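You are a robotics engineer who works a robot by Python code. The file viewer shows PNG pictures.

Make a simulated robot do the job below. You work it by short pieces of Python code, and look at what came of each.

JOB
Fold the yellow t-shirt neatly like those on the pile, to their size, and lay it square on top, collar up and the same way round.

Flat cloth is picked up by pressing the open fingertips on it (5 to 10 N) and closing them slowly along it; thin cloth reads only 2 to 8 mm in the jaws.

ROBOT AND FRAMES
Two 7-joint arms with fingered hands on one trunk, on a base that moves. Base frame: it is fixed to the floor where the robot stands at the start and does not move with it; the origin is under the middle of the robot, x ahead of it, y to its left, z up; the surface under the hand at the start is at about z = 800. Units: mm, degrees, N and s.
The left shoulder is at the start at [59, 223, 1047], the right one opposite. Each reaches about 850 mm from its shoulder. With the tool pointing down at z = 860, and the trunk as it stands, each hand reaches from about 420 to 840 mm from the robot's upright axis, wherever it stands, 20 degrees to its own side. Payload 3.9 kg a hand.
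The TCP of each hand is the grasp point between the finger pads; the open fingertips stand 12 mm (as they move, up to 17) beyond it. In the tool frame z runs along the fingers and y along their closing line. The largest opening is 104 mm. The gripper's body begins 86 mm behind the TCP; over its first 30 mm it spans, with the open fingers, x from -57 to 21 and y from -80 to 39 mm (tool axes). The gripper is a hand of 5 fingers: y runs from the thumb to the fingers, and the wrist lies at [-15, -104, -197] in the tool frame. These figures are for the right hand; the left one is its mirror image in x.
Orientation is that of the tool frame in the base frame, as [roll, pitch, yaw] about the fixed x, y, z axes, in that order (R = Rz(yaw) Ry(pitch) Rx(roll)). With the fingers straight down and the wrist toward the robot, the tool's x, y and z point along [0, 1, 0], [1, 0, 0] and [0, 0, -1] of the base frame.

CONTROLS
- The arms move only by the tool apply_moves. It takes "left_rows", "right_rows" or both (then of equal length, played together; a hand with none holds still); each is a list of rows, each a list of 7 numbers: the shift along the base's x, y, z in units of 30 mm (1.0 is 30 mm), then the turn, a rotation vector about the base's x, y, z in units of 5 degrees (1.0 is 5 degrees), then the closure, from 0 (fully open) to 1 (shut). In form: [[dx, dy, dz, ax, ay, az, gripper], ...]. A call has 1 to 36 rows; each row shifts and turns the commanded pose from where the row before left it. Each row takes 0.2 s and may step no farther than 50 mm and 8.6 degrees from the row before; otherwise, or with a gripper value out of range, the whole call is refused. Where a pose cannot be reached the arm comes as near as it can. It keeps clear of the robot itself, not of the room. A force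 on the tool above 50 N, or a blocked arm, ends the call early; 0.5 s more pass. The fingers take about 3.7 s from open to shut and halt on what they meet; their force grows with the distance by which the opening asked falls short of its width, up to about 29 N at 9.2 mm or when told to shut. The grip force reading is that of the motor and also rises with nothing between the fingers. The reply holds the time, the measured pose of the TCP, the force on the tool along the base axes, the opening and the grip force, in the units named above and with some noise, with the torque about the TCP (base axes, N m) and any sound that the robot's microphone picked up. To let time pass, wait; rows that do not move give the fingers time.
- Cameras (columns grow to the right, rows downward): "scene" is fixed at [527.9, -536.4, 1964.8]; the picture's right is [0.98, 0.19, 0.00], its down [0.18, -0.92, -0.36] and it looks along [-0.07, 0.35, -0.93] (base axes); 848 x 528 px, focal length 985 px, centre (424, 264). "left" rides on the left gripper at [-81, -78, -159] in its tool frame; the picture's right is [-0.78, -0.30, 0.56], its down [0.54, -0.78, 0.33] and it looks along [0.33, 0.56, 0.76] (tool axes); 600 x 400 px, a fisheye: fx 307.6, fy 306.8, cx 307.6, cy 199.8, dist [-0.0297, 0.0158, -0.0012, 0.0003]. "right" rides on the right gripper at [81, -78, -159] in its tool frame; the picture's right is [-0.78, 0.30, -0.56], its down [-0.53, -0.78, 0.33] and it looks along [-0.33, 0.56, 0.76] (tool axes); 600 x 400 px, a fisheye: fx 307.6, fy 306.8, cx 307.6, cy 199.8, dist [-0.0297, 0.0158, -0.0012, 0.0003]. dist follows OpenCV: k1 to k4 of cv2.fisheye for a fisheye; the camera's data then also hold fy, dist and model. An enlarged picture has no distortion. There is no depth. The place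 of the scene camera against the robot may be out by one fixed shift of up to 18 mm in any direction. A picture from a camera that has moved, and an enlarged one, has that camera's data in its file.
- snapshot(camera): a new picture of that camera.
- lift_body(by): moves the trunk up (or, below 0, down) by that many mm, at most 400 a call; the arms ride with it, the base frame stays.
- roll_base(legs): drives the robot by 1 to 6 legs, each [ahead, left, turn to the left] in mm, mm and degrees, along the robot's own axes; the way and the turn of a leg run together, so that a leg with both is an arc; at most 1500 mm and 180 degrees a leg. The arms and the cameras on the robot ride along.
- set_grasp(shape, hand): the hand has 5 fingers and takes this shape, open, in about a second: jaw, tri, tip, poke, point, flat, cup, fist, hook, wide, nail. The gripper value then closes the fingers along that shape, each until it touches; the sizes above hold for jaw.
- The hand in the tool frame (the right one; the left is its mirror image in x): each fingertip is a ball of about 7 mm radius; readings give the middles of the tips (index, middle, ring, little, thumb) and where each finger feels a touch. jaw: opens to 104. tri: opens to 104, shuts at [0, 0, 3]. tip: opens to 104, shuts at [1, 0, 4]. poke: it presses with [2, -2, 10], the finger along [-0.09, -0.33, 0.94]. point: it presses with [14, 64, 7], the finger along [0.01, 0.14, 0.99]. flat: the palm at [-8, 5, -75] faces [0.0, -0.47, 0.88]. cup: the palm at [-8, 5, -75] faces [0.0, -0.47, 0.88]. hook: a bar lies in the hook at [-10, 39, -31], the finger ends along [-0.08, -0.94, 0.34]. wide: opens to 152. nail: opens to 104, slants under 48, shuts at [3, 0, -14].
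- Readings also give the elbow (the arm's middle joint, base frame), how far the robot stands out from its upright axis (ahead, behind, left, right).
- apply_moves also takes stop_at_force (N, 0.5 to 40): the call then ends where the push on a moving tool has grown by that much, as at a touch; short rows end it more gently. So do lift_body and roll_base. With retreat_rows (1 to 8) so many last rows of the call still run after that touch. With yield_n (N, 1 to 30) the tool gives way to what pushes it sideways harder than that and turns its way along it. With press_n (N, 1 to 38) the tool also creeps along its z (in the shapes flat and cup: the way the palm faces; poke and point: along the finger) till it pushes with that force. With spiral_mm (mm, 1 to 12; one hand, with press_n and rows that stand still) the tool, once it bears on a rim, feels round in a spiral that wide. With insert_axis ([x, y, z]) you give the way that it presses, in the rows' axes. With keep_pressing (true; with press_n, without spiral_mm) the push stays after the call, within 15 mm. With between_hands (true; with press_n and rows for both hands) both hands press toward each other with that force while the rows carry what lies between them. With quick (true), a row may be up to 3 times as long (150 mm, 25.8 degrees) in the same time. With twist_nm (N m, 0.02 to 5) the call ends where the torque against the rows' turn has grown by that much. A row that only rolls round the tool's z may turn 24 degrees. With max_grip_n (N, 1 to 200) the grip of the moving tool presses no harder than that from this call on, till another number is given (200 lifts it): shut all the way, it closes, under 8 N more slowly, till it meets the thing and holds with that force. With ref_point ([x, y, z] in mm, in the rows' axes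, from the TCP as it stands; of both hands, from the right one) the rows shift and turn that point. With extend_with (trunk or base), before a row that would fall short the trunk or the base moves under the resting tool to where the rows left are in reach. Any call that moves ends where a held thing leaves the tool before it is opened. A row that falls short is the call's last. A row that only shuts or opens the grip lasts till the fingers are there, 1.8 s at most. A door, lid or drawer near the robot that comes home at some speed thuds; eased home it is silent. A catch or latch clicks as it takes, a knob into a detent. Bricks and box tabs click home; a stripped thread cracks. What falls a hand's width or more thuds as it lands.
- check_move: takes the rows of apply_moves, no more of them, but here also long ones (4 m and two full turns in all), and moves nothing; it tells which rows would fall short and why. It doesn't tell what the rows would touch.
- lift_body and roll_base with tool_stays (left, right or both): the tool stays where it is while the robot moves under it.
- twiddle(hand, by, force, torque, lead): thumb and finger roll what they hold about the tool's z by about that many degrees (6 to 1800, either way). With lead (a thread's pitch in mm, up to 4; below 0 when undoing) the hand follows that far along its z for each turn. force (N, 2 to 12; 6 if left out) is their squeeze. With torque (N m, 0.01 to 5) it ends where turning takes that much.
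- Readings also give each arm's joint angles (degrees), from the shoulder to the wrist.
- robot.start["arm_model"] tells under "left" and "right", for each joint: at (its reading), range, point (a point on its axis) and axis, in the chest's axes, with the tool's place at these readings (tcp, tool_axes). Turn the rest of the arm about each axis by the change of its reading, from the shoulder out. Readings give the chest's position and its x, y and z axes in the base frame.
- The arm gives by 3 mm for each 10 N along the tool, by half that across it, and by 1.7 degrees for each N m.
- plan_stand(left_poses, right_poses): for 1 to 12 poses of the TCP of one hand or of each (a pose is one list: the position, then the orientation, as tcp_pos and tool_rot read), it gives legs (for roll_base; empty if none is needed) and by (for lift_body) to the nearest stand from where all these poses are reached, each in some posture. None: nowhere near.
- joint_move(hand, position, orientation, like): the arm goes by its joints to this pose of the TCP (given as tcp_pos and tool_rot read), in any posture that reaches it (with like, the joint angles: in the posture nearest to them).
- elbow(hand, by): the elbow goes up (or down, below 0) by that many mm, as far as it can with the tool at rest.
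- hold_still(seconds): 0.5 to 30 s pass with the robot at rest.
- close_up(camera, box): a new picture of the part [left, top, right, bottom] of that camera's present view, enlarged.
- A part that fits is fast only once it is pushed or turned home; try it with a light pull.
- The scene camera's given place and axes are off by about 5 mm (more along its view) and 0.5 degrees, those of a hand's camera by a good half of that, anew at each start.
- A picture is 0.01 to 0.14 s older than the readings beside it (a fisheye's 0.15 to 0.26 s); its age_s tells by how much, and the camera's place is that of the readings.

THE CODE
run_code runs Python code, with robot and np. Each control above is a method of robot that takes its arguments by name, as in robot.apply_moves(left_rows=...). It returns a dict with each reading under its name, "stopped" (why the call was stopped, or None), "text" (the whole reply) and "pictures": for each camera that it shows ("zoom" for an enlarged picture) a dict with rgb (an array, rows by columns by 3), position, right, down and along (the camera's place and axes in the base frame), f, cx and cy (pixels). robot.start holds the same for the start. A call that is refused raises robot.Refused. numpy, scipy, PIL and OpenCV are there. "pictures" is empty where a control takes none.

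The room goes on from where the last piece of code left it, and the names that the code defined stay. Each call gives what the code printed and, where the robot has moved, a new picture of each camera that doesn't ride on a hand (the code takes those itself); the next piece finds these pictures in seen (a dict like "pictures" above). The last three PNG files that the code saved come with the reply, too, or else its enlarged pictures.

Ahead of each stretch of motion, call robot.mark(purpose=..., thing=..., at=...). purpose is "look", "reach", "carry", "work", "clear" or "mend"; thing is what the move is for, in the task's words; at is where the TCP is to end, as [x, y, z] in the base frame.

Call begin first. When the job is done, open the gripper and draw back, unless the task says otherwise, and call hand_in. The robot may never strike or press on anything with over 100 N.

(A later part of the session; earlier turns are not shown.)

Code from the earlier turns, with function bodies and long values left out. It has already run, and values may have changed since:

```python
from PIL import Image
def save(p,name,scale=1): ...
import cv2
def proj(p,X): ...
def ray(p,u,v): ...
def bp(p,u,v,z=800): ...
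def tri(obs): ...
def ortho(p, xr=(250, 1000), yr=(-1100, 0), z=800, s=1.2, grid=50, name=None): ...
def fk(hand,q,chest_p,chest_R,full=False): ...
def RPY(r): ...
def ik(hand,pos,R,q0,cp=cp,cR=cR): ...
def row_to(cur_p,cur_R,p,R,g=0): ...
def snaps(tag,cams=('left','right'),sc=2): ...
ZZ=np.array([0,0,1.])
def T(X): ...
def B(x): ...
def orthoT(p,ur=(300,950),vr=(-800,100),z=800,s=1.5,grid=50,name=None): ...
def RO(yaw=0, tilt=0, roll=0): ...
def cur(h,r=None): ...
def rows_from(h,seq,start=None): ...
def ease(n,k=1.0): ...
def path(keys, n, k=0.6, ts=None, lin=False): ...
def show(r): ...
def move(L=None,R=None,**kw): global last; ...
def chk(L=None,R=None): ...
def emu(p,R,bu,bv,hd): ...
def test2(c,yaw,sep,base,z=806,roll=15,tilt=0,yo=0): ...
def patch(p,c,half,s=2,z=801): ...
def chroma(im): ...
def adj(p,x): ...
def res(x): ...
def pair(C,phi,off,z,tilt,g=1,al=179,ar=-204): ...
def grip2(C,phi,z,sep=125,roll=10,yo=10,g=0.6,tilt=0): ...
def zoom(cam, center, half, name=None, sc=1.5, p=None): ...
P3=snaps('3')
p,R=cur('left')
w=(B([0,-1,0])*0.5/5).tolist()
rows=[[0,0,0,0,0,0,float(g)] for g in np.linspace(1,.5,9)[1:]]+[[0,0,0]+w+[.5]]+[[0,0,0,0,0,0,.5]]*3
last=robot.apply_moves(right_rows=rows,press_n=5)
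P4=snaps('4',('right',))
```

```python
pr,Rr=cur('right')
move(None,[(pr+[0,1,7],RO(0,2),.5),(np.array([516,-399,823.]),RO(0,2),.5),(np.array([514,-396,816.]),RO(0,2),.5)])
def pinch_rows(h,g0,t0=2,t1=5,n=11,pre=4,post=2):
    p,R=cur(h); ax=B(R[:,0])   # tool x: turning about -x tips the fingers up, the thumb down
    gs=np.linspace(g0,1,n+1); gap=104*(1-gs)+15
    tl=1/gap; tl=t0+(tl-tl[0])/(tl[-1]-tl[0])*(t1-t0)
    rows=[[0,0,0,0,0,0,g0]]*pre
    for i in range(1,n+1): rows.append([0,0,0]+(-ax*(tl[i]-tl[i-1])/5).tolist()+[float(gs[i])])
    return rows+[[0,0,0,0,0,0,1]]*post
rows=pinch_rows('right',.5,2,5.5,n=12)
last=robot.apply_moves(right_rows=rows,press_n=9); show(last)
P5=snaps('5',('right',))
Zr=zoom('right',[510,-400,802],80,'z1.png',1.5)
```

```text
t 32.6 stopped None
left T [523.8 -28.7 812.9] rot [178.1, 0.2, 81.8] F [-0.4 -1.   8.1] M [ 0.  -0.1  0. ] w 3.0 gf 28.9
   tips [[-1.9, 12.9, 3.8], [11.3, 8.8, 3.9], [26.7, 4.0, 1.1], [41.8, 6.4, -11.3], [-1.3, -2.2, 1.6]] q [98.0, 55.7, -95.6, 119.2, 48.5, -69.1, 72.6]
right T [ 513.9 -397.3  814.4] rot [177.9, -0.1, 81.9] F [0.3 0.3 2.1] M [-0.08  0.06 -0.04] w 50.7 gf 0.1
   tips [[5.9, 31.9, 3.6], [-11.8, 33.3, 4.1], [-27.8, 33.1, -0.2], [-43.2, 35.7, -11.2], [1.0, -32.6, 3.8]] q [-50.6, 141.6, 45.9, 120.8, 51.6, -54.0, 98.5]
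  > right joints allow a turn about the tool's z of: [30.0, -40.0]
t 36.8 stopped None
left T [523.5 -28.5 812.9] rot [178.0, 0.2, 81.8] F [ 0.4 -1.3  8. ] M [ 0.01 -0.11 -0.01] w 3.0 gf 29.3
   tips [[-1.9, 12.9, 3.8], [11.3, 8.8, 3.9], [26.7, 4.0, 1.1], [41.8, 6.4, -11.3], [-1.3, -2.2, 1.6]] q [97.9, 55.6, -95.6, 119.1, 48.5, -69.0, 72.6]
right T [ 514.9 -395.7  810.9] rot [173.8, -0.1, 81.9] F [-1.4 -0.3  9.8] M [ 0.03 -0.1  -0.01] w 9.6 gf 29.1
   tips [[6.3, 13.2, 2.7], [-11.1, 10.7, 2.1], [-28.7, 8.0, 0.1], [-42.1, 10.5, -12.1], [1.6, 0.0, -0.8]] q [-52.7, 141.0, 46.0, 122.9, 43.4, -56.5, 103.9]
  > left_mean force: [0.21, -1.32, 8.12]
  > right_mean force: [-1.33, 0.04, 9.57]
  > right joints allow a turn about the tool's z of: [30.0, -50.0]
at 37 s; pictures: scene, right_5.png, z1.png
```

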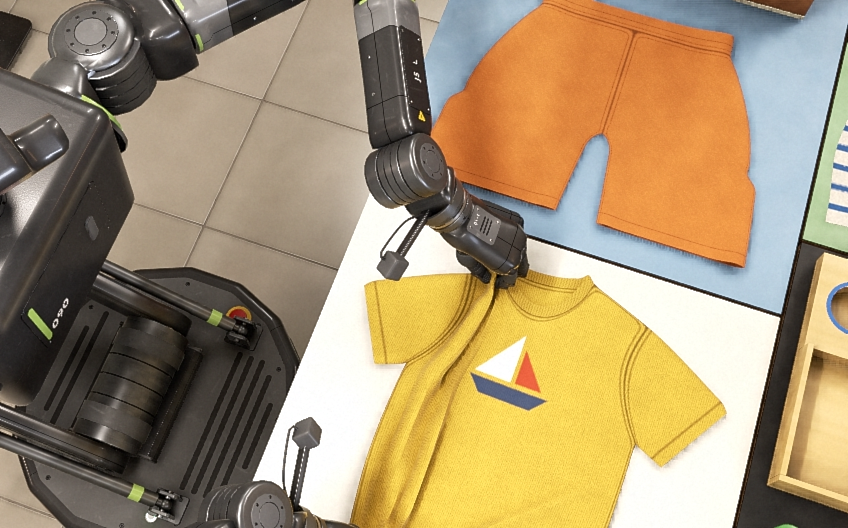

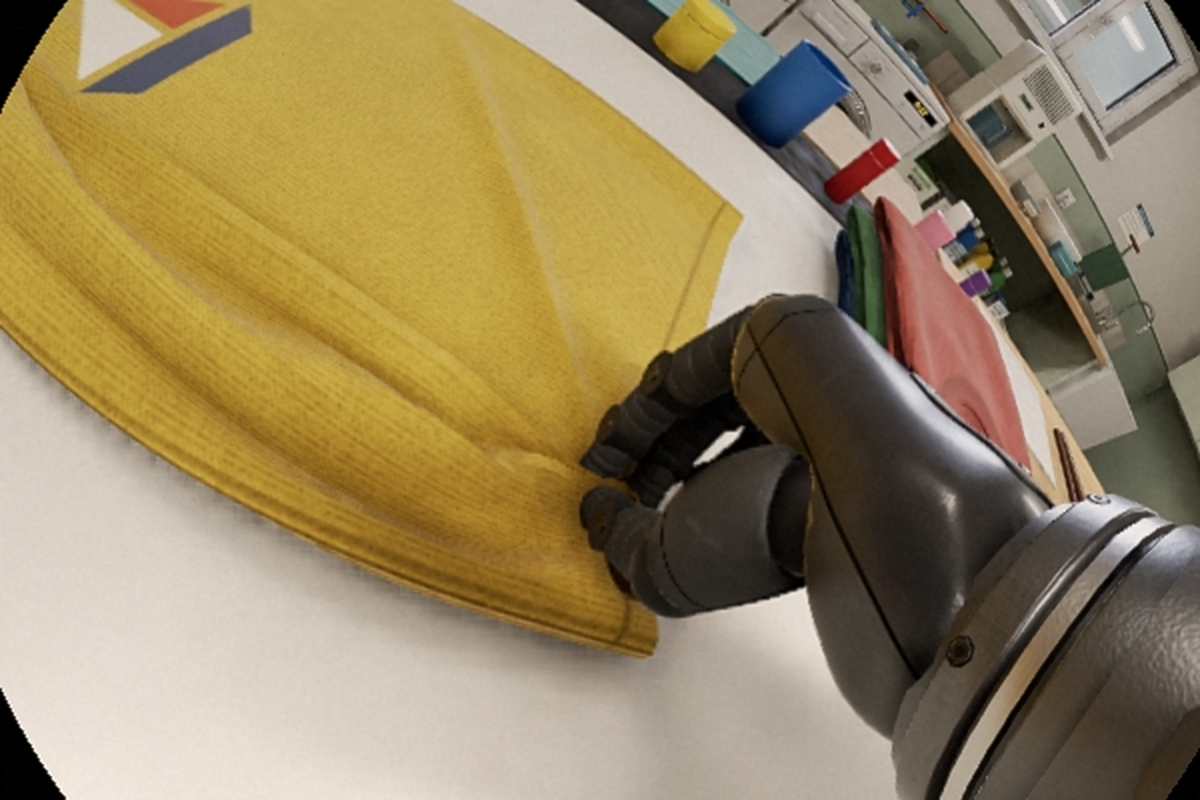

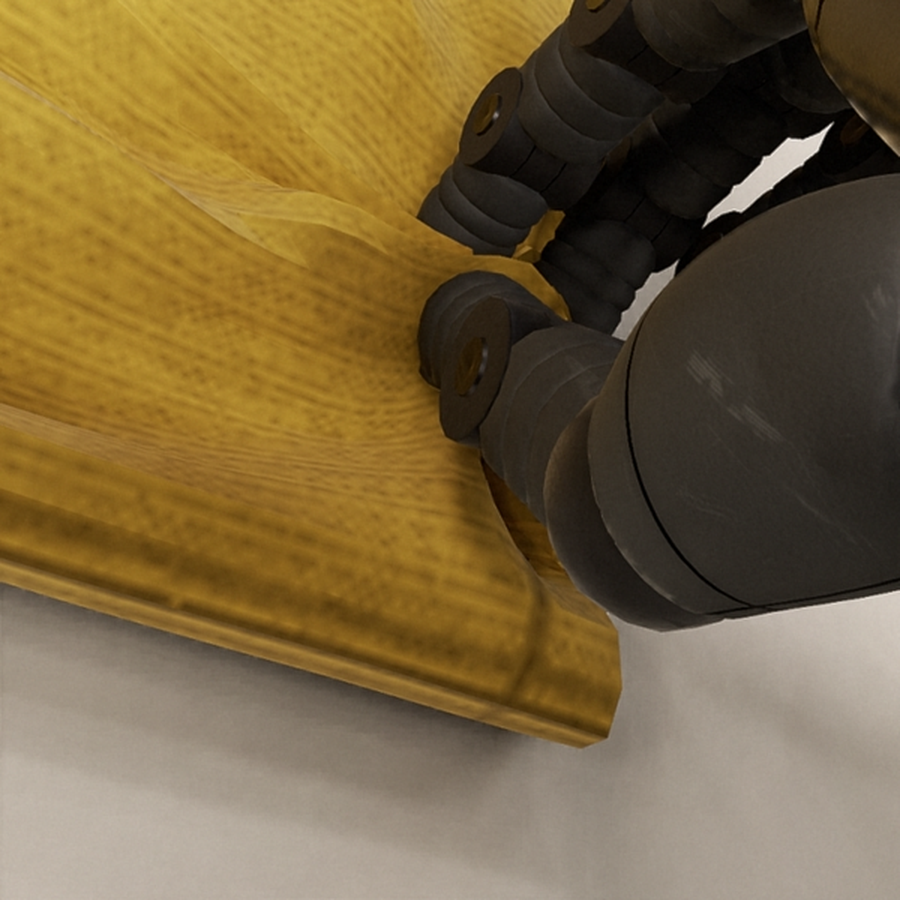

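```python
robot.mark(purpose="work",thing="yellow t-shirt",at=B([520,-40,1175]).tolist())
pl,Rl=cur('left'); pr,Rr=cur('right')
L=path([(pl,Rl,1),((525,-27,930),RO(0,6),1)],8); R=path([(pr,Rr,1),((520,-398,930),RO(0,6),1)],8)
move(L,R)
P6=snaps('6')
```

```text
t 39.5 stopped None
left T [524.  -26.3 924.8] rot [174.7, -0.3, 82.2] F [ 0.  -0.8 -0.3] M [ 0.04 -0.01  0.02] w 3.0 gf 28.3
   tips [[-1.9, 12.9, 3.8], [11.3, 8.8, 3.9], [26.7, 4.0, 1.1], [41.8, 6.4, -11.3], [-1.3, -2.2, 1.6]] q [109.7, 56.5, -88.6, 120.9, 60.7, -78.0, 67.5]
right T [ 519.3 -398.2  925.1] rot [174.3, 0.0, 81.9] F [-0.1  0.6 -0.1] M [-0.03 -0.01 -0.02] w 4.1 gf 28.8
   tips [[4.9, 14.1, 4.5], [-10.7, 12.0, 4.0], [-28.9, 4.5, -0.3], [-42.8, 7.0, -12.2], [0.2, 2.8, -1.8]] q [-38.5, 137.5, 53.1, 121.6, 67.1, -59.1, 85.8]
  > left joints allow a turn about the tool's z of: [210.0, -120.0]
  > right joints allow a turn about the tool's z of: [50.0, -140.0]
at 40 s; pictures: scene, left_6.png, right_6.png
```

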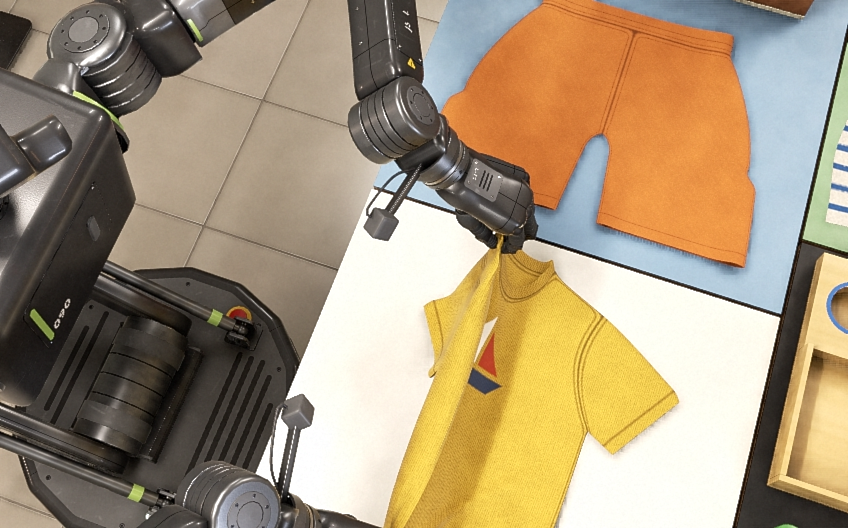

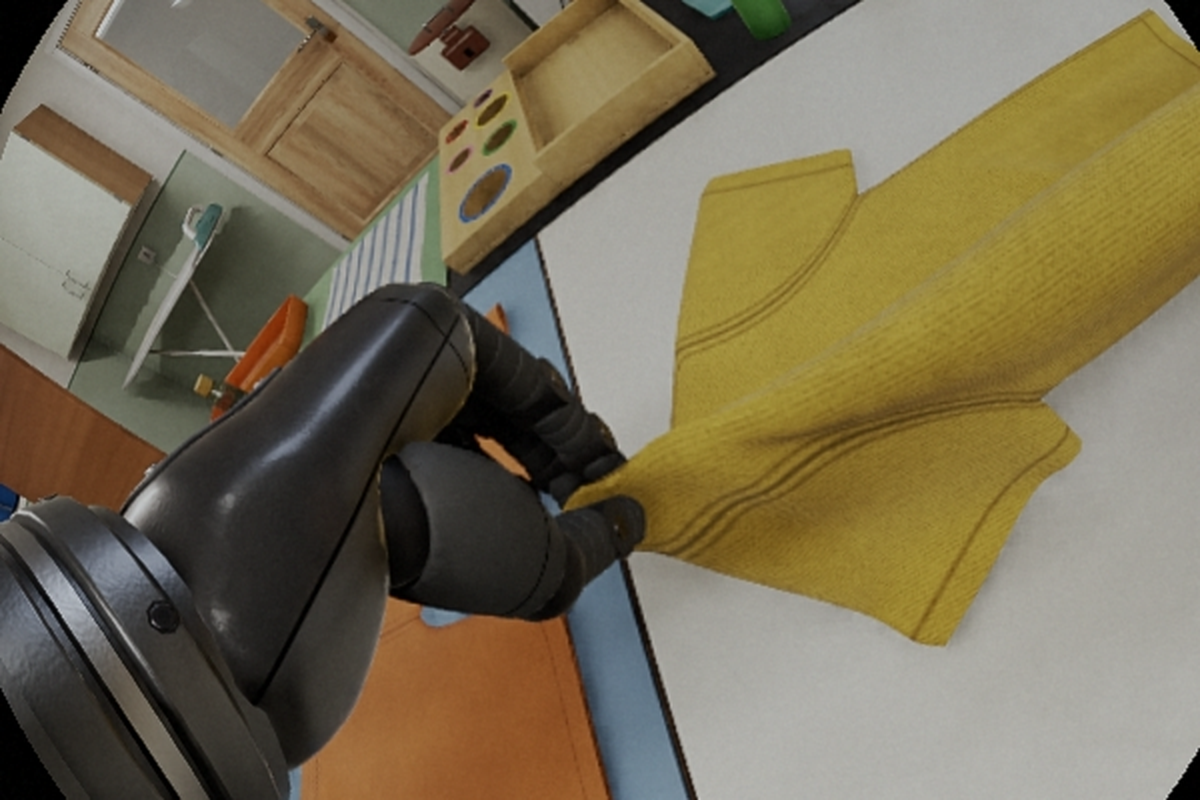

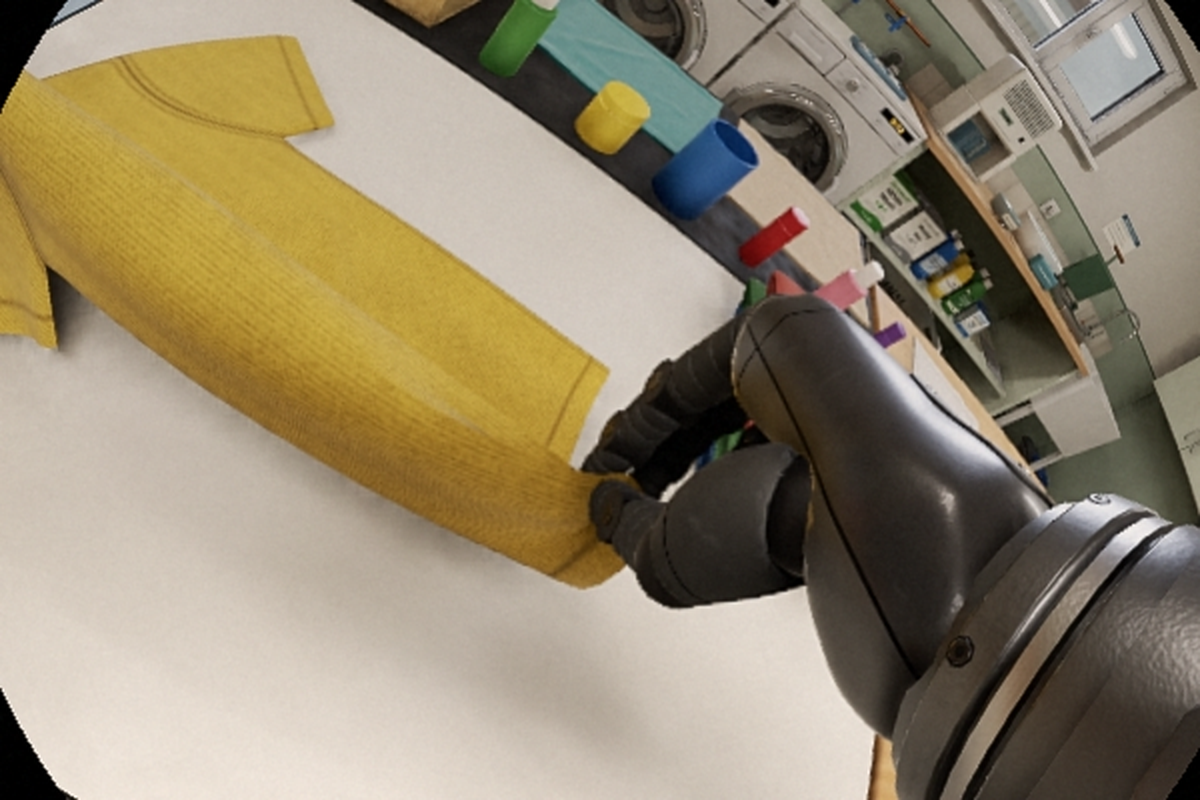

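```python
z1=zoom('right',[505,-390,890],70,'z1.png',1.5)
z2=zoom('left',[505,-330,880],90,'z2.png',1.5)
z3=zoom('scene',[530,-170,880],150,'z3.png',1.5)
print(T(P6['right']['position']),T(P6['left']['position']))
for nm,a,b in (('hemfar',(1150,10),(610,371)),('fap',(858,196),(286,139)),('nap',(1041,400),(47,265)),('nsb',(1082,447),(57,348))):
    X,e=tri([(P6['left'],a[0]/2,a[1]/2),(P6['right'],b[0]/2,b[1]/2)]); print(nm,T(X).round(1),e)
```

```text
[ 426.14807456 -317.21990566 1076.        ] [ 432.04207565 -108.10321396 1076.5       ]
hemfar [ 671.4 -429.2  821.9] [0.7, 0.7]
fap [ 702.8 -174.3  796.3] [1.3, 1.3]
nap [ 512.4 -166.4  851.5] [1.4, 1.4]
nsb [ 497.5 -179.   815.9] [2.5, 2.5]
at 40 s; pictures: z1.png, z2.png, z3.png
```

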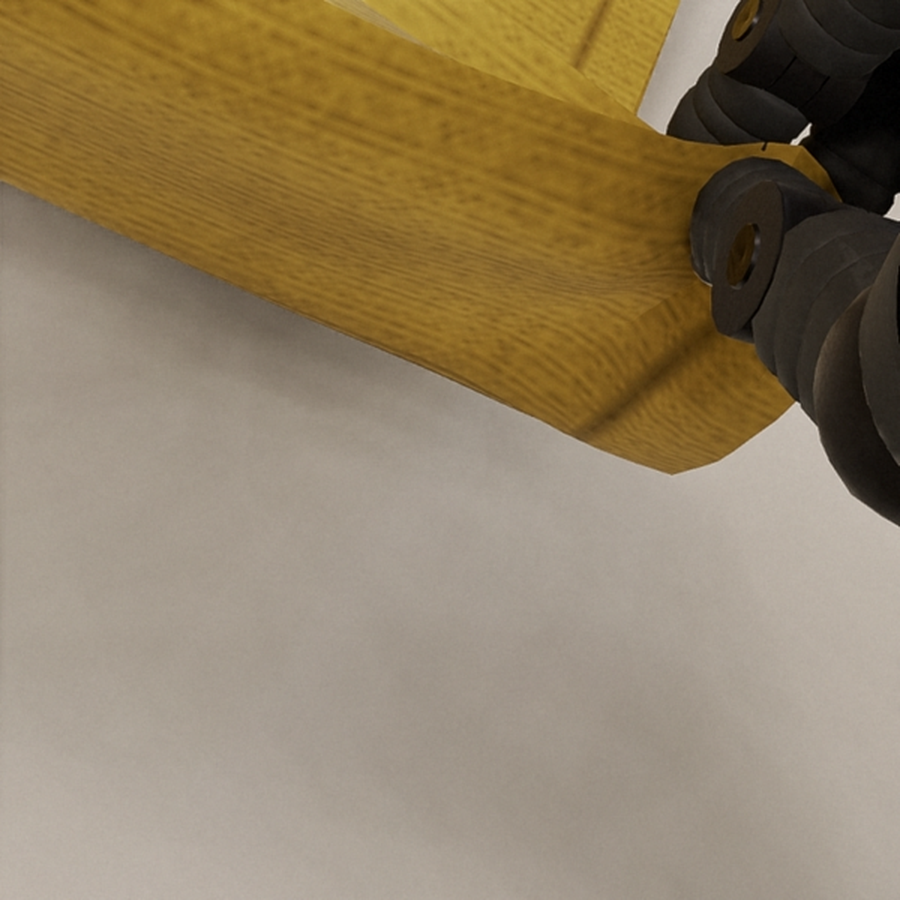

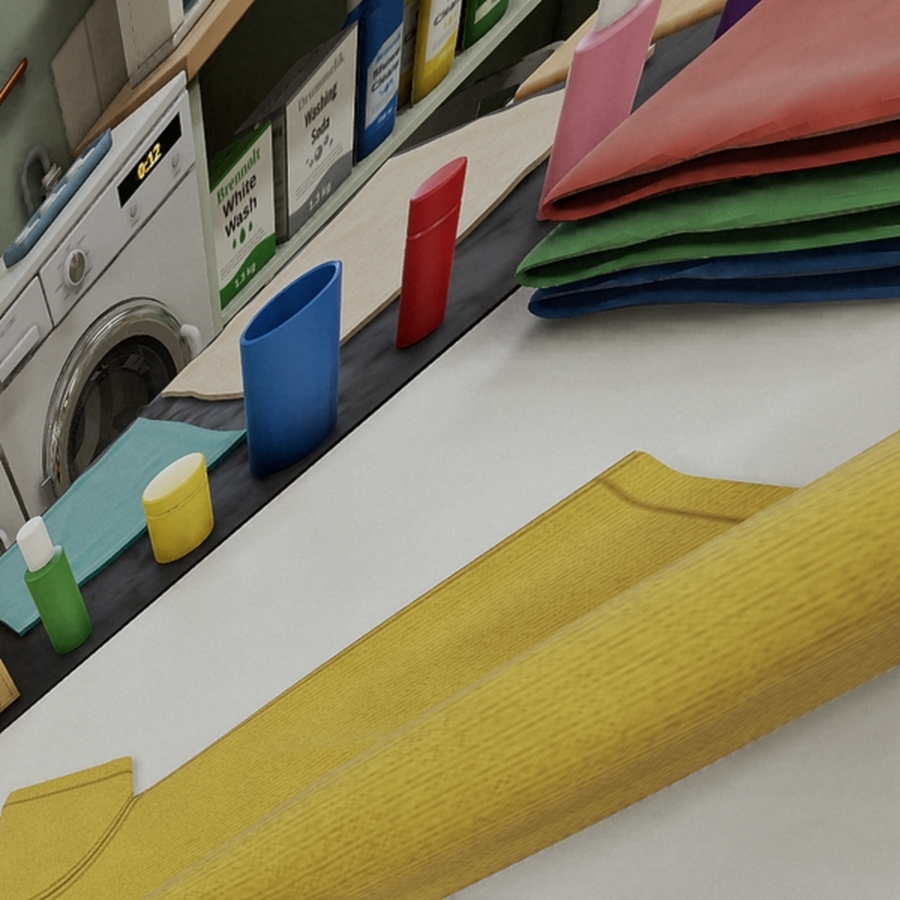

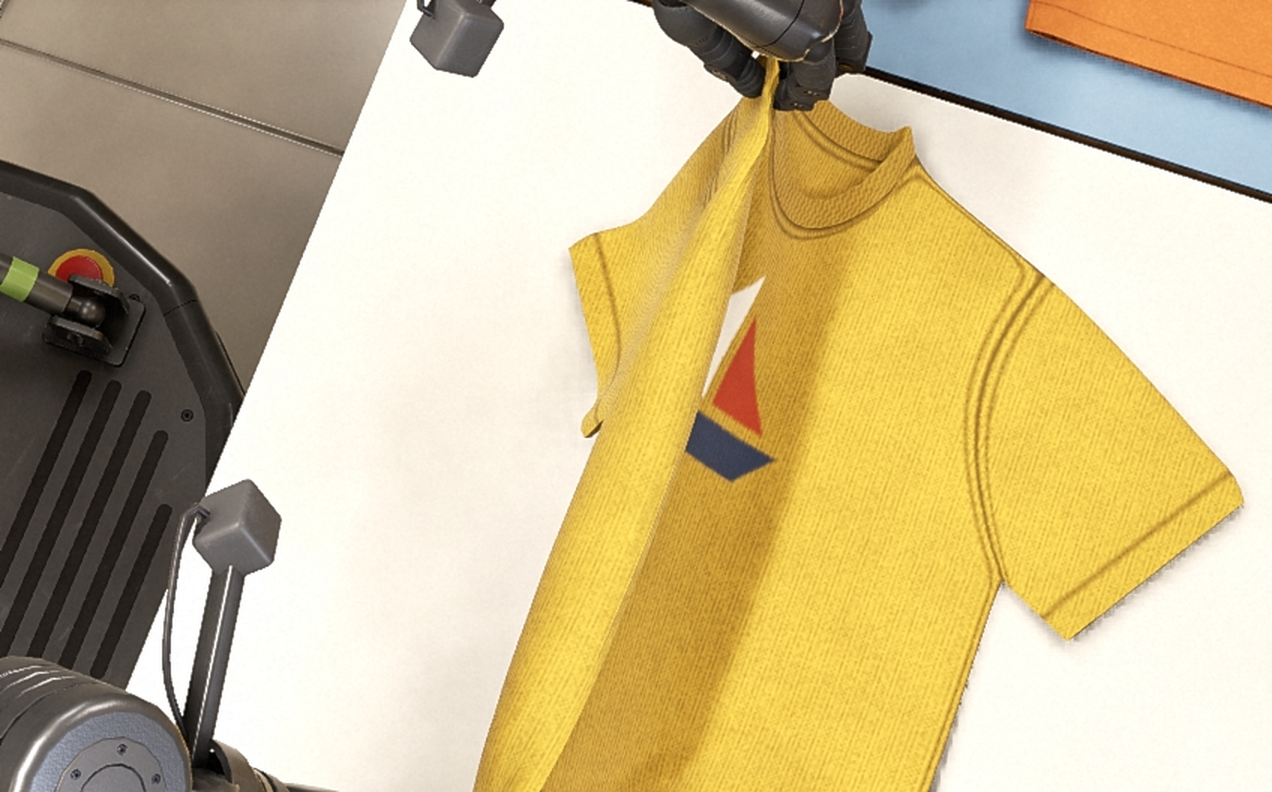

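```python
print(T(bp(P6['right'],583/2,588/2,802)),T(bp(P6['right'],300/2,450/2,802)))
phi,C=22,(580,-260)
AL,AR=178,-202
def pr2(off,z,tilt,g=1,phi_=None,C_=None): return pair(C if C_ is None else C_,phi if phi_ is None else phi_,off,z,tilt,g,AL,AR)
pl,Rl=cur('left'); pr,Rr=cur('right')
k1=pr2(-88,1050,12,phi_=6,C_=(605,-215)); k2=pr2(-88,1180,20)
L=path([(pl,Rl,1),k1[0],k2[0]],16); R=path([(pr,Rr,1),k1[1],k2[1]],16)
print([round(np.linalg.norm(a[0]-b[0])) for a,b in zip(L,R)])
ex=[pr2(92,965,15),pr2(-85,815,15)]
print(chk(L+[e[0] for e in ex],R+[e[1] for e in ex]))
move(L,R)
P7=snaps('7')
```

```text
[ 546.77571123 -463.71168471  802.        ] [ 535.06313992 -302.14449511  802.        ]
[373, 374, 374, 375, 376, 376, 377, 378, 378, 378, 378, 378, 378, 379, 379, 380]
every row is in reach
t 43.9 stopped None
left T [ 431.1 -127.8 1180.7] rot [159.7, 0.0, 103.6] F [ 0.1 -1.4 -0.4] M [ 0.04 -0.04  0.02] w 3.0 gf 29.0
   tips [[-1.9, 12.9, 3.8], [11.3, 8.8, 3.9], [26.7, 4.0, 1.1], [41.8, 6.4, -11.3], [-1.3, -2.2, 1.6]] q [153.9, 27.8, -90.5, 111.5, 86.4, -107.4, 95.6]
right T [ 573.4 -480.4 1180.4] rot [160.2, -0.1, 103.6] F [-0.1  1.2 -0.3] M [-0.04  0.04 -0.03] w 3.7 gf 28.9
   tips [[4.9, 14.1, 4.5], [-10.7, 12.0, 4.0], [-28.9, 4.5, -0.3], [-42.8, 7.0, -12.2], [0.2, 2.8, -1.8]] q [-26.8, 126.9, 67.7, 90.4, 106.0, -56.5, 17.1]
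  > left joints allow a turn about the tool's z of: [190.0, -80.0]
  > right joints allow a turn about the tool's z of: [80.0, -80.0]
at 46 s; pictures: scene, left_7.png, right_7.png
```

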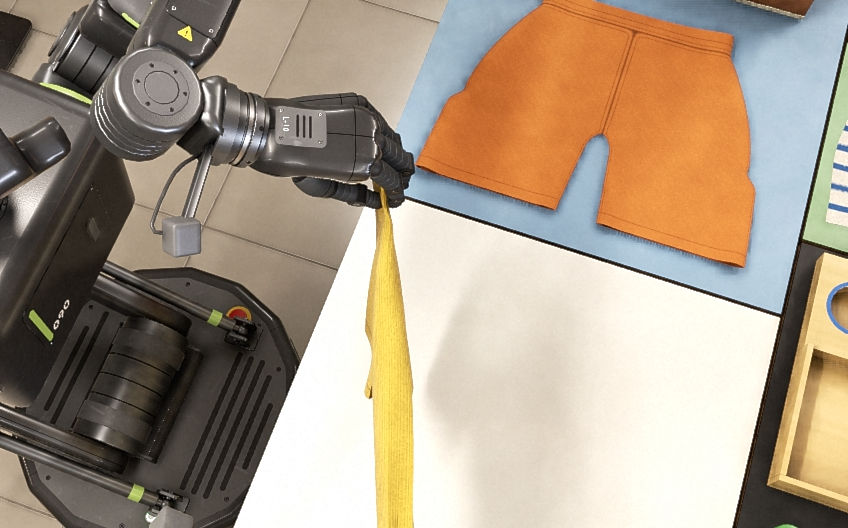

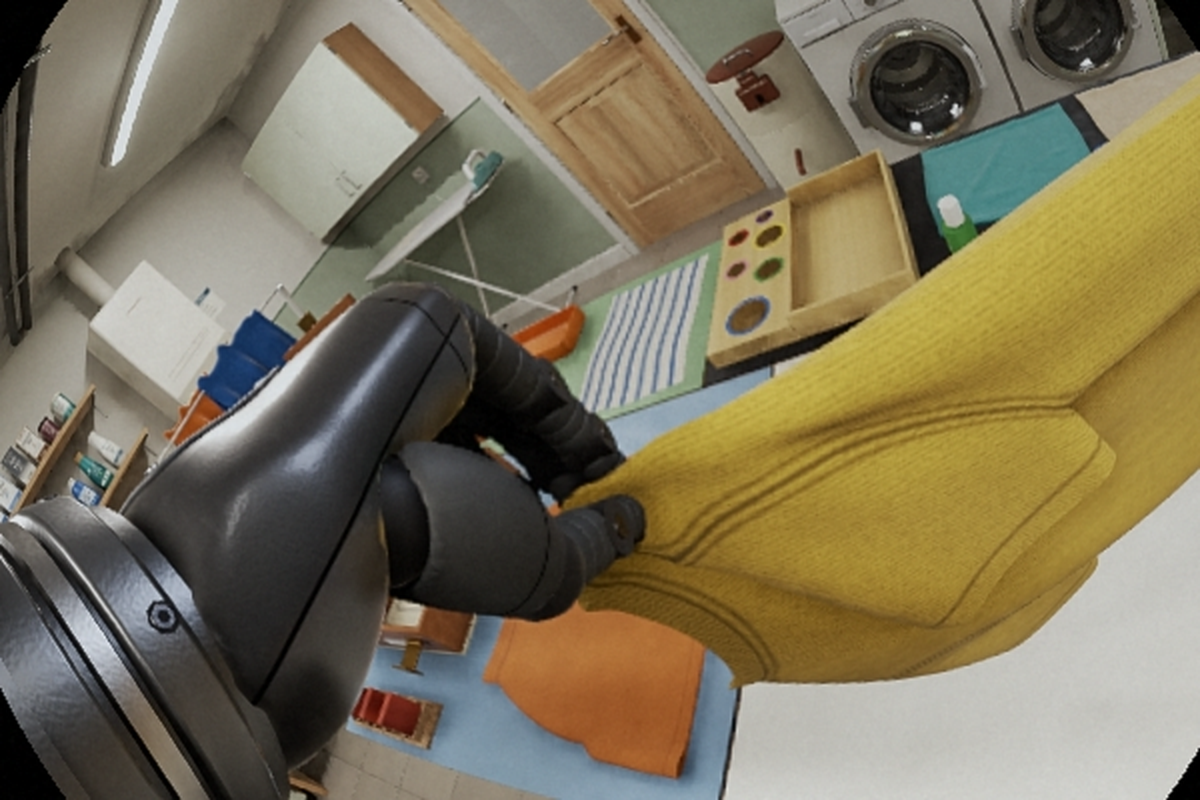

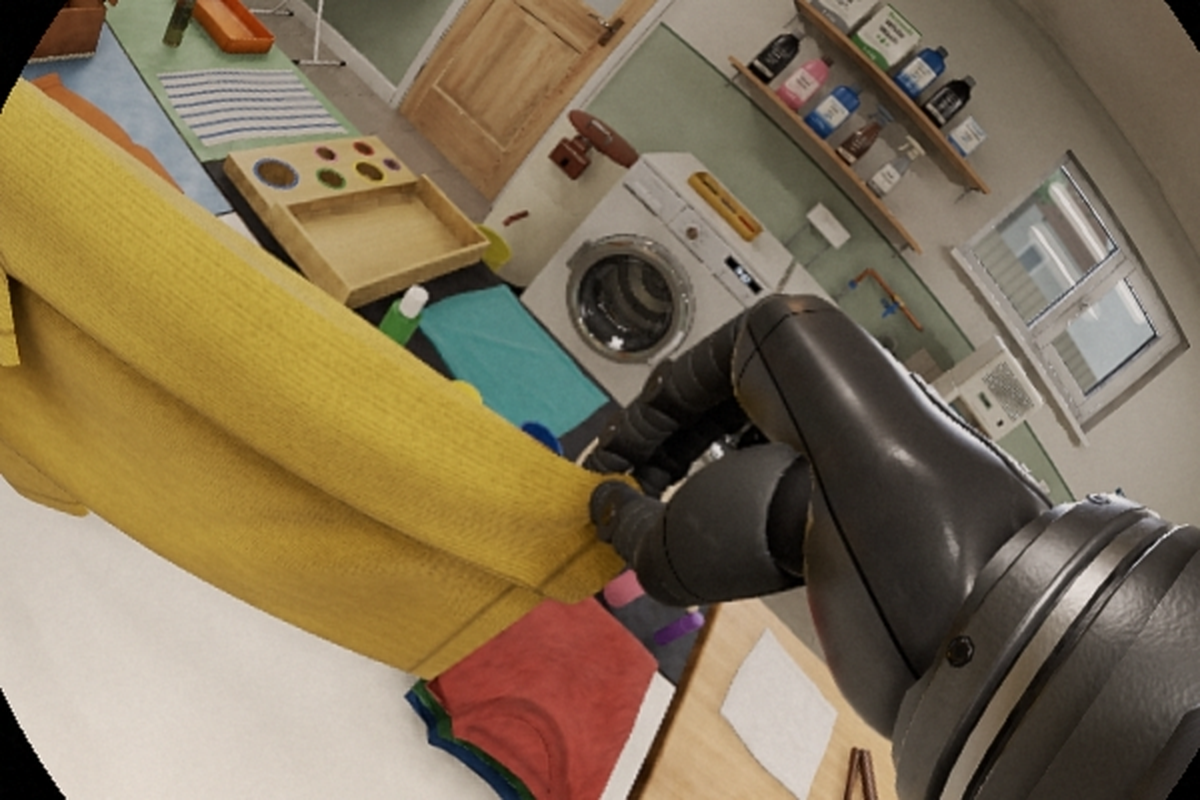

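```python
def orthoP(p,o,ex,ey,xr,yr,s=2,grid=20,name=None):
    # plane through o (table axes); picture right = ex, up = ey
    xs=np.arange(xr[0],xr[1],1/s); ys=np.arange(yr[1],yr[0],-1/s)
    X,Y=np.meshgrid(xs,ys); W=B(np.array(o)+X[...,None]*np.array(ex)+Y[...,None]*np.array(ey))
    uv=proj(p,W).astype(np.float32)
    im=np.ascontiguousarray(cv2.remap(p['rgb'],uv[...,0],uv[...,1],cv2.INTER_CUBIC,borderValue=(0,0,0)))
    ov=im.copy(); gx=range(int(np.ceil(xr[0]/grid))*grid,xr[1],grid); gy=range(int(np.ceil(yr[0]/grid))*grid,yr[1],grid)
    for y in gy: r=int(round((yr[1]-y)*s)); cv2.line(ov,(0,r),(im.shape[1],r),(0,200,255),1)
    for x in gx: c=int(round((x-xr[0])*s)); cv2.line(ov,(c,0),(c,im.shape[0]),(0,200,255),1)
    im=cv2.addWeighted(im,0.72,ov,0.28,0)
    for y in gy: r=int(round((yr[1]-y)*s)); cv2.putText(im,str(y),(2,r-2),cv2.FONT_HERSHEY_SIMPLEX,0.4,(255,0,0),1)
    for x in gx: c=int(round((x-xr[0])*s)); cv2.putText(im,str(x),(c+2,12),cv2.FONT_HERSHEY_SIMPLEX,0.36,(255,0,0),1)
    if name: Image.fromarray(im).save(name)
    return im
nv=np.array([np.cos(np.radians(phi)),np.sin(np.radians(phi)),0]); av=np.array([-nv[1],nv[0],0]); C3=np.r_[C,0]
o=C3-88*nv+[0,0,1180]
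a=orthoP(P7['left'],o,-av,ZZ,(-260,260),(-400,40)); b=orthoP(P7['right'],o,-av,ZZ,(-260,260),(-400,40))
Image.fromarray(np.hstack([a,b])).save('a.png')
z1=zoom('right',o-av*200-[0,0,90],70,'z1.png',1.5)
def L2(X): d=T(X)-C3; return np.array([d@nv,d@av,d[2]]).round(1)
for nm,a,b in (('nap',(1073,406),(8,275)),('nsb',(1116,458),(19,365)),('fsb',(1098,557),(88,515))):
    X,e=tri([(P7['left'],a[0]/2,a[1]/2),(P7['right'],b[0]/2,b[1]/2)]); print(nm,L2(X),e)
```

```text
nap [ -97.6   32.4 1115. ] [1.6, 1.6]
nsb [-105.8   19.5 1077.9] [2.6, 2.6]
fsb [-72.5   9.9 897.9] [2.1, 2.1]
at 50 s; pictures: z1.png
```

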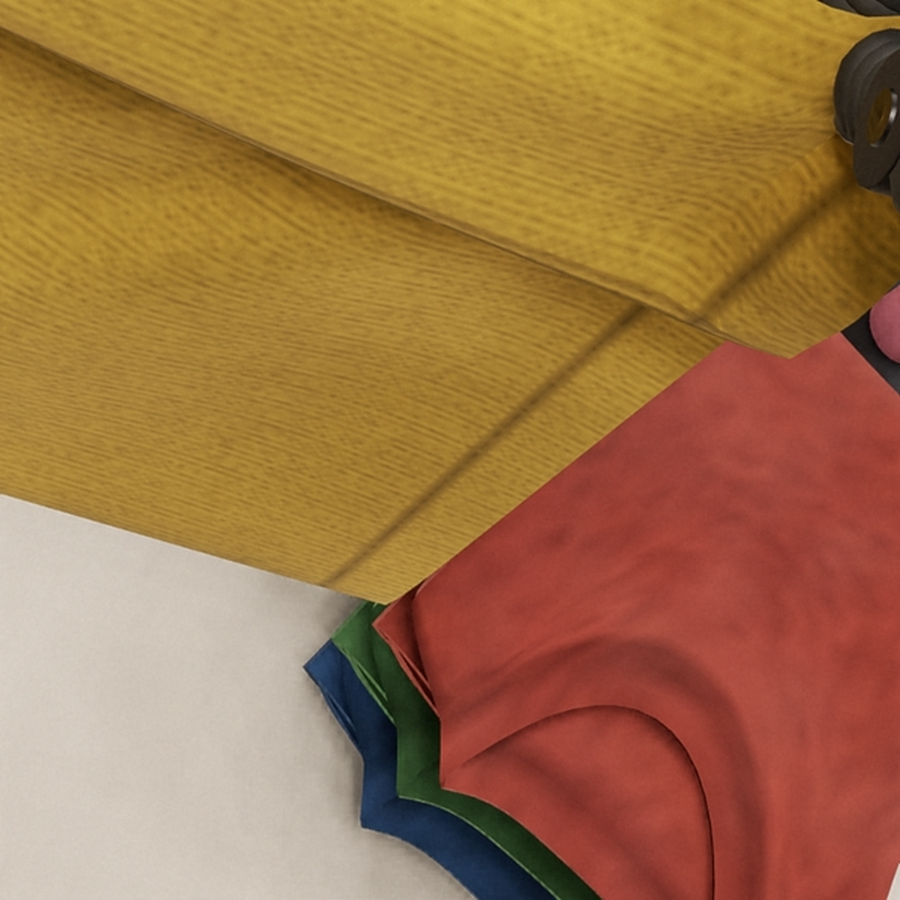

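View /workdir/runs/start0/a.png

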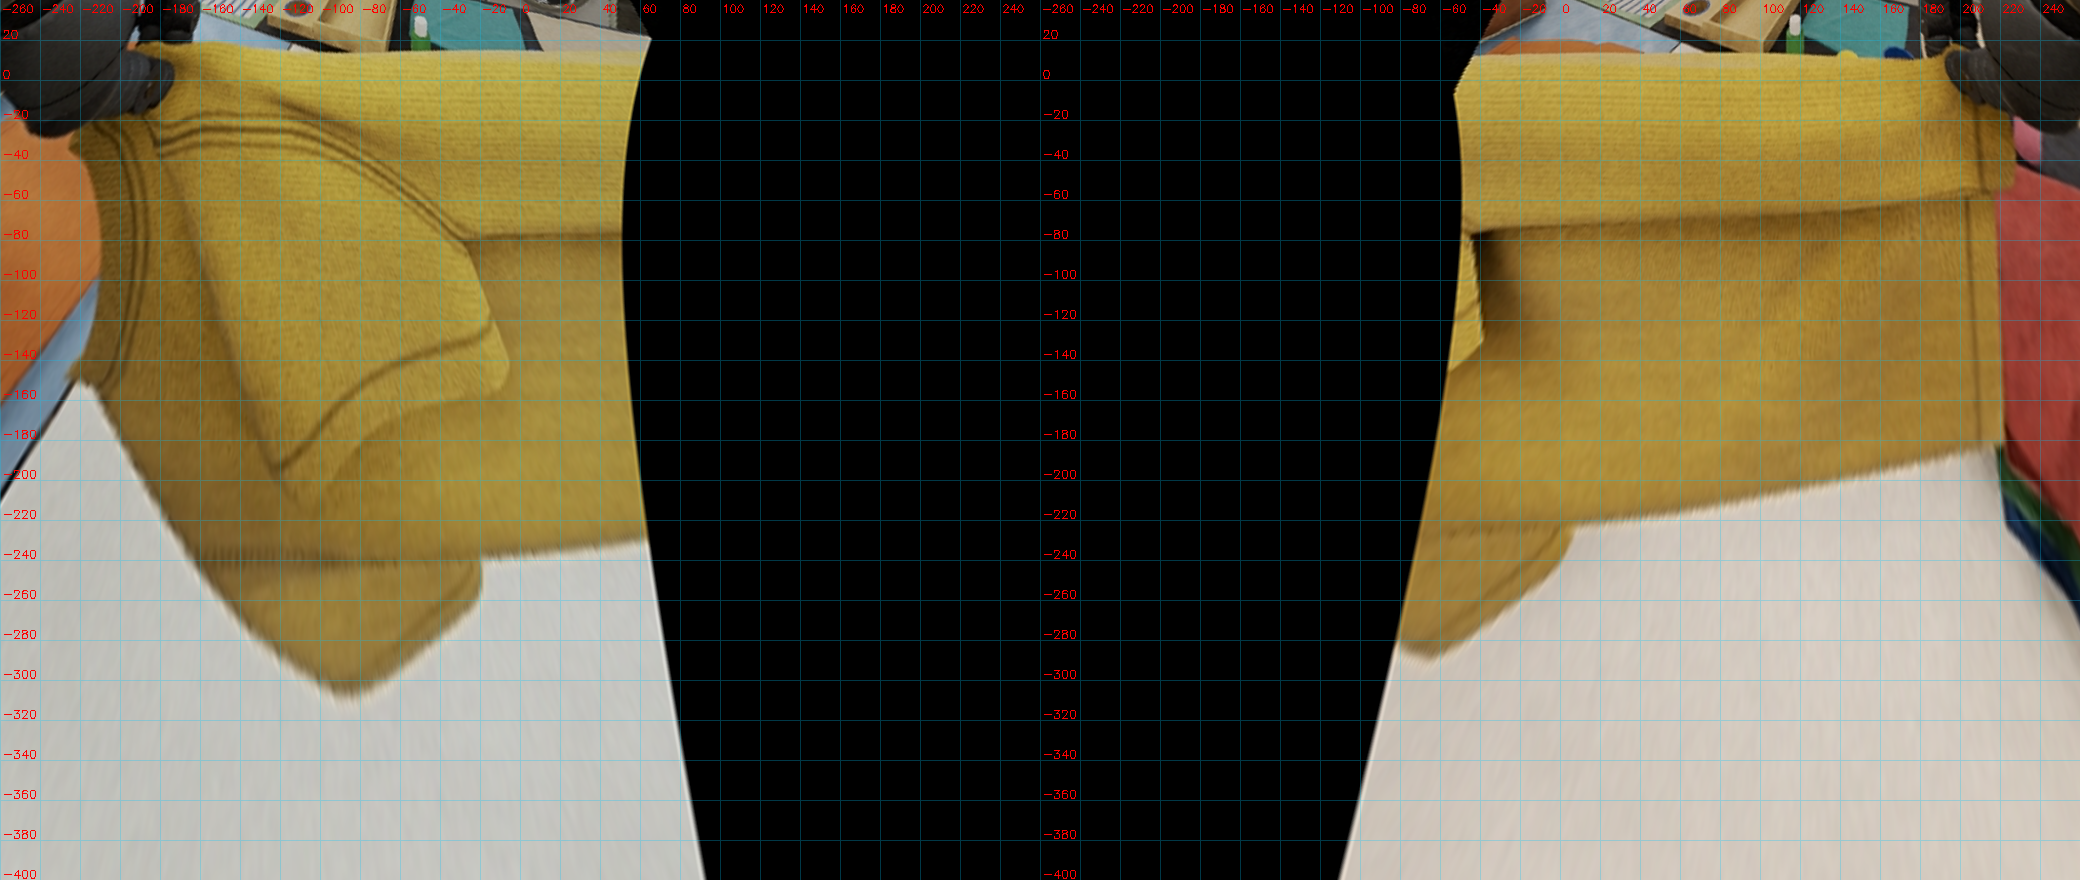

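```python
ZT=802
pl,Rl=cur('left'); pr,Rr=cur('right')
ks=[pr2(-80,ZT+342,20),pr2(0,ZT+258,18),pr2(88,ZT+168,15)]
robot.mark(purpose="work",thing="yellow t-shirt",at=B(ks[-1][0][0]).tolist())
L=path([(pl,Rl,1)]+[k[0] for k in ks],18,k=0.4); R=path([(pr,Rr,1)]+[k[1] for k in ks],18,k=0.4)
c=chk(L,R); print(c)
if 'every' in c:
    move(L,R)
    P8=snaps('8')
    a=orthoP(P8['left'],C3+[0,0,803],-av,nv,(-260,260),(-200,200)); b=orthoP(P8['right'],C3+[0,0,803],-av,nv,(-260,260),(-200,200))
    Image.fromarray(np.hstack([a,b])).save('a.png')
```

```text
every row is in reach
t 55.3 stopped None
left T [595.5 -62.5 969.4] rot [165.3, 0.3, 103.8] F [ 0.1 -1.2 -0.3] M [ 0.03 -0.06  0.  ] w 3.0 gf 28.7
   tips [[-1.9, 12.9, 3.8], [11.3, 8.8, 3.9], [26.7, 4.0, 1.1], [41.8, 6.4, -11.3], [-1.3, -2.2, 1.6]] q [128.3, 35.4, -109.7, 107.2, 59.0, -83.0, 95.9]
right T [ 738.1 -414.7  969.4] rot [164.8, 0.2, 104.3] F [-0.3  1.3  0.1] M [-0.07  0.06 -0.04] w 3.7 gf 29.2
   tips [[4.9, 14.1, 4.5], [-10.7, 12.0, 4.0], [-28.9, 4.5, -0.3], [-42.8, 7.0, -12.2], [0.2, 2.8, -1.8]] q [-60.5, 146.4, 70.2, 67.2, 97.4, -37.1, 13.5]
  > left joints allow a turn about the tool's z of: [220.0, -110.0]
  > right joints allow a turn about the tool's z of: [20.0, -10.0]
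at 56 s; pictures: scene, left_8.png, right_8.png
```

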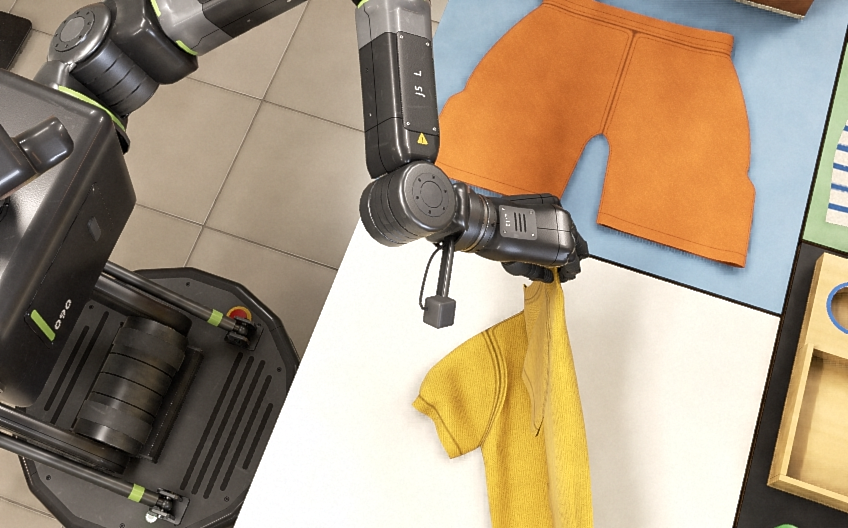

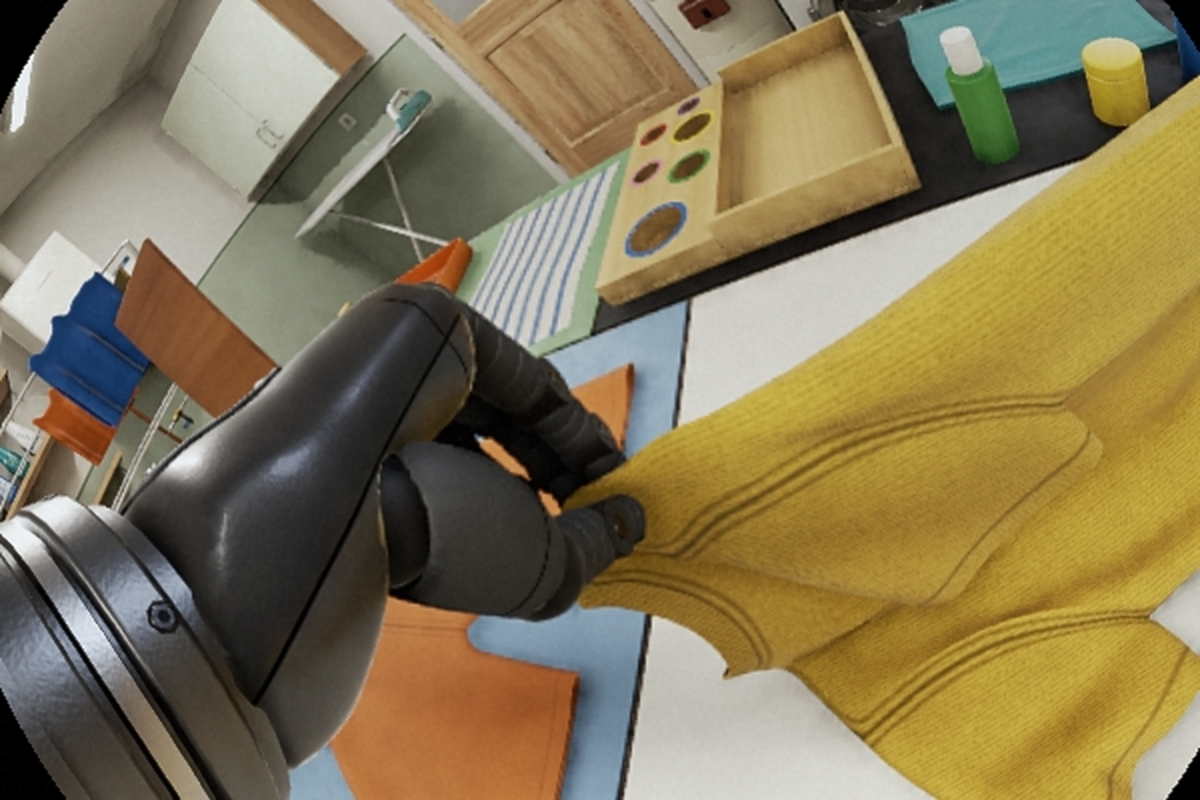

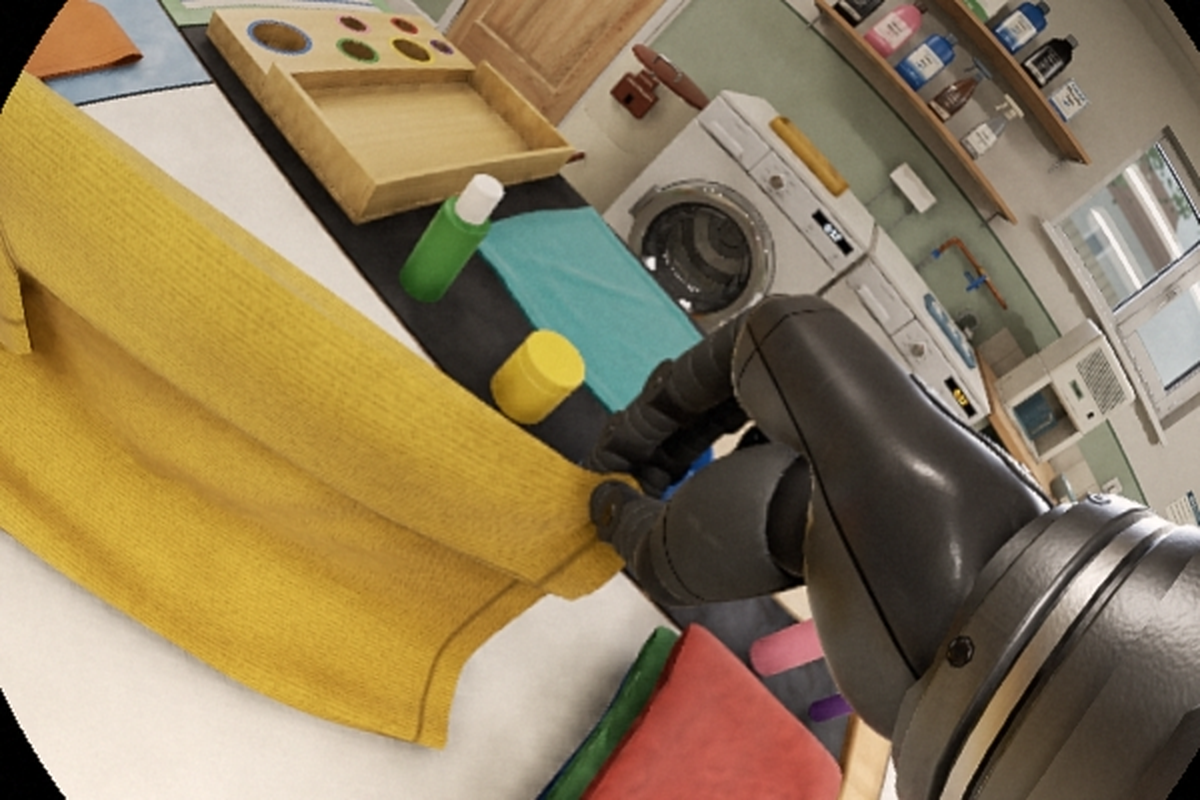

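```python
s8=robot.snapshot(camera='scene')['pictures']['scene']
a=orthoP(P8['left'],C3+[0,0,803],-av,nv,(-260,60),(-140,160)); b=orthoP(P8['right'],C3+[0,0,803],-av,nv,(-60,260),(-140,160)); c=orthoP(s8,C3+[0,0,803],-av,nv,(-260,60),(-140,160))
Image.fromarray(np.hstack([a,b,c])).save('a.png')
z=robot.close_up(camera='scene',box=[390,290,620,480])['pictures']['zoom']; save(z,'z1.png',1.5)
z=robot.close_up(camera='left',box=[420,260,600,400])['pictures']['zoom']; save(z,'z2.png',1.5)
```

```text
at 56 s; pictures: a.png, z1.png, z2.png
```

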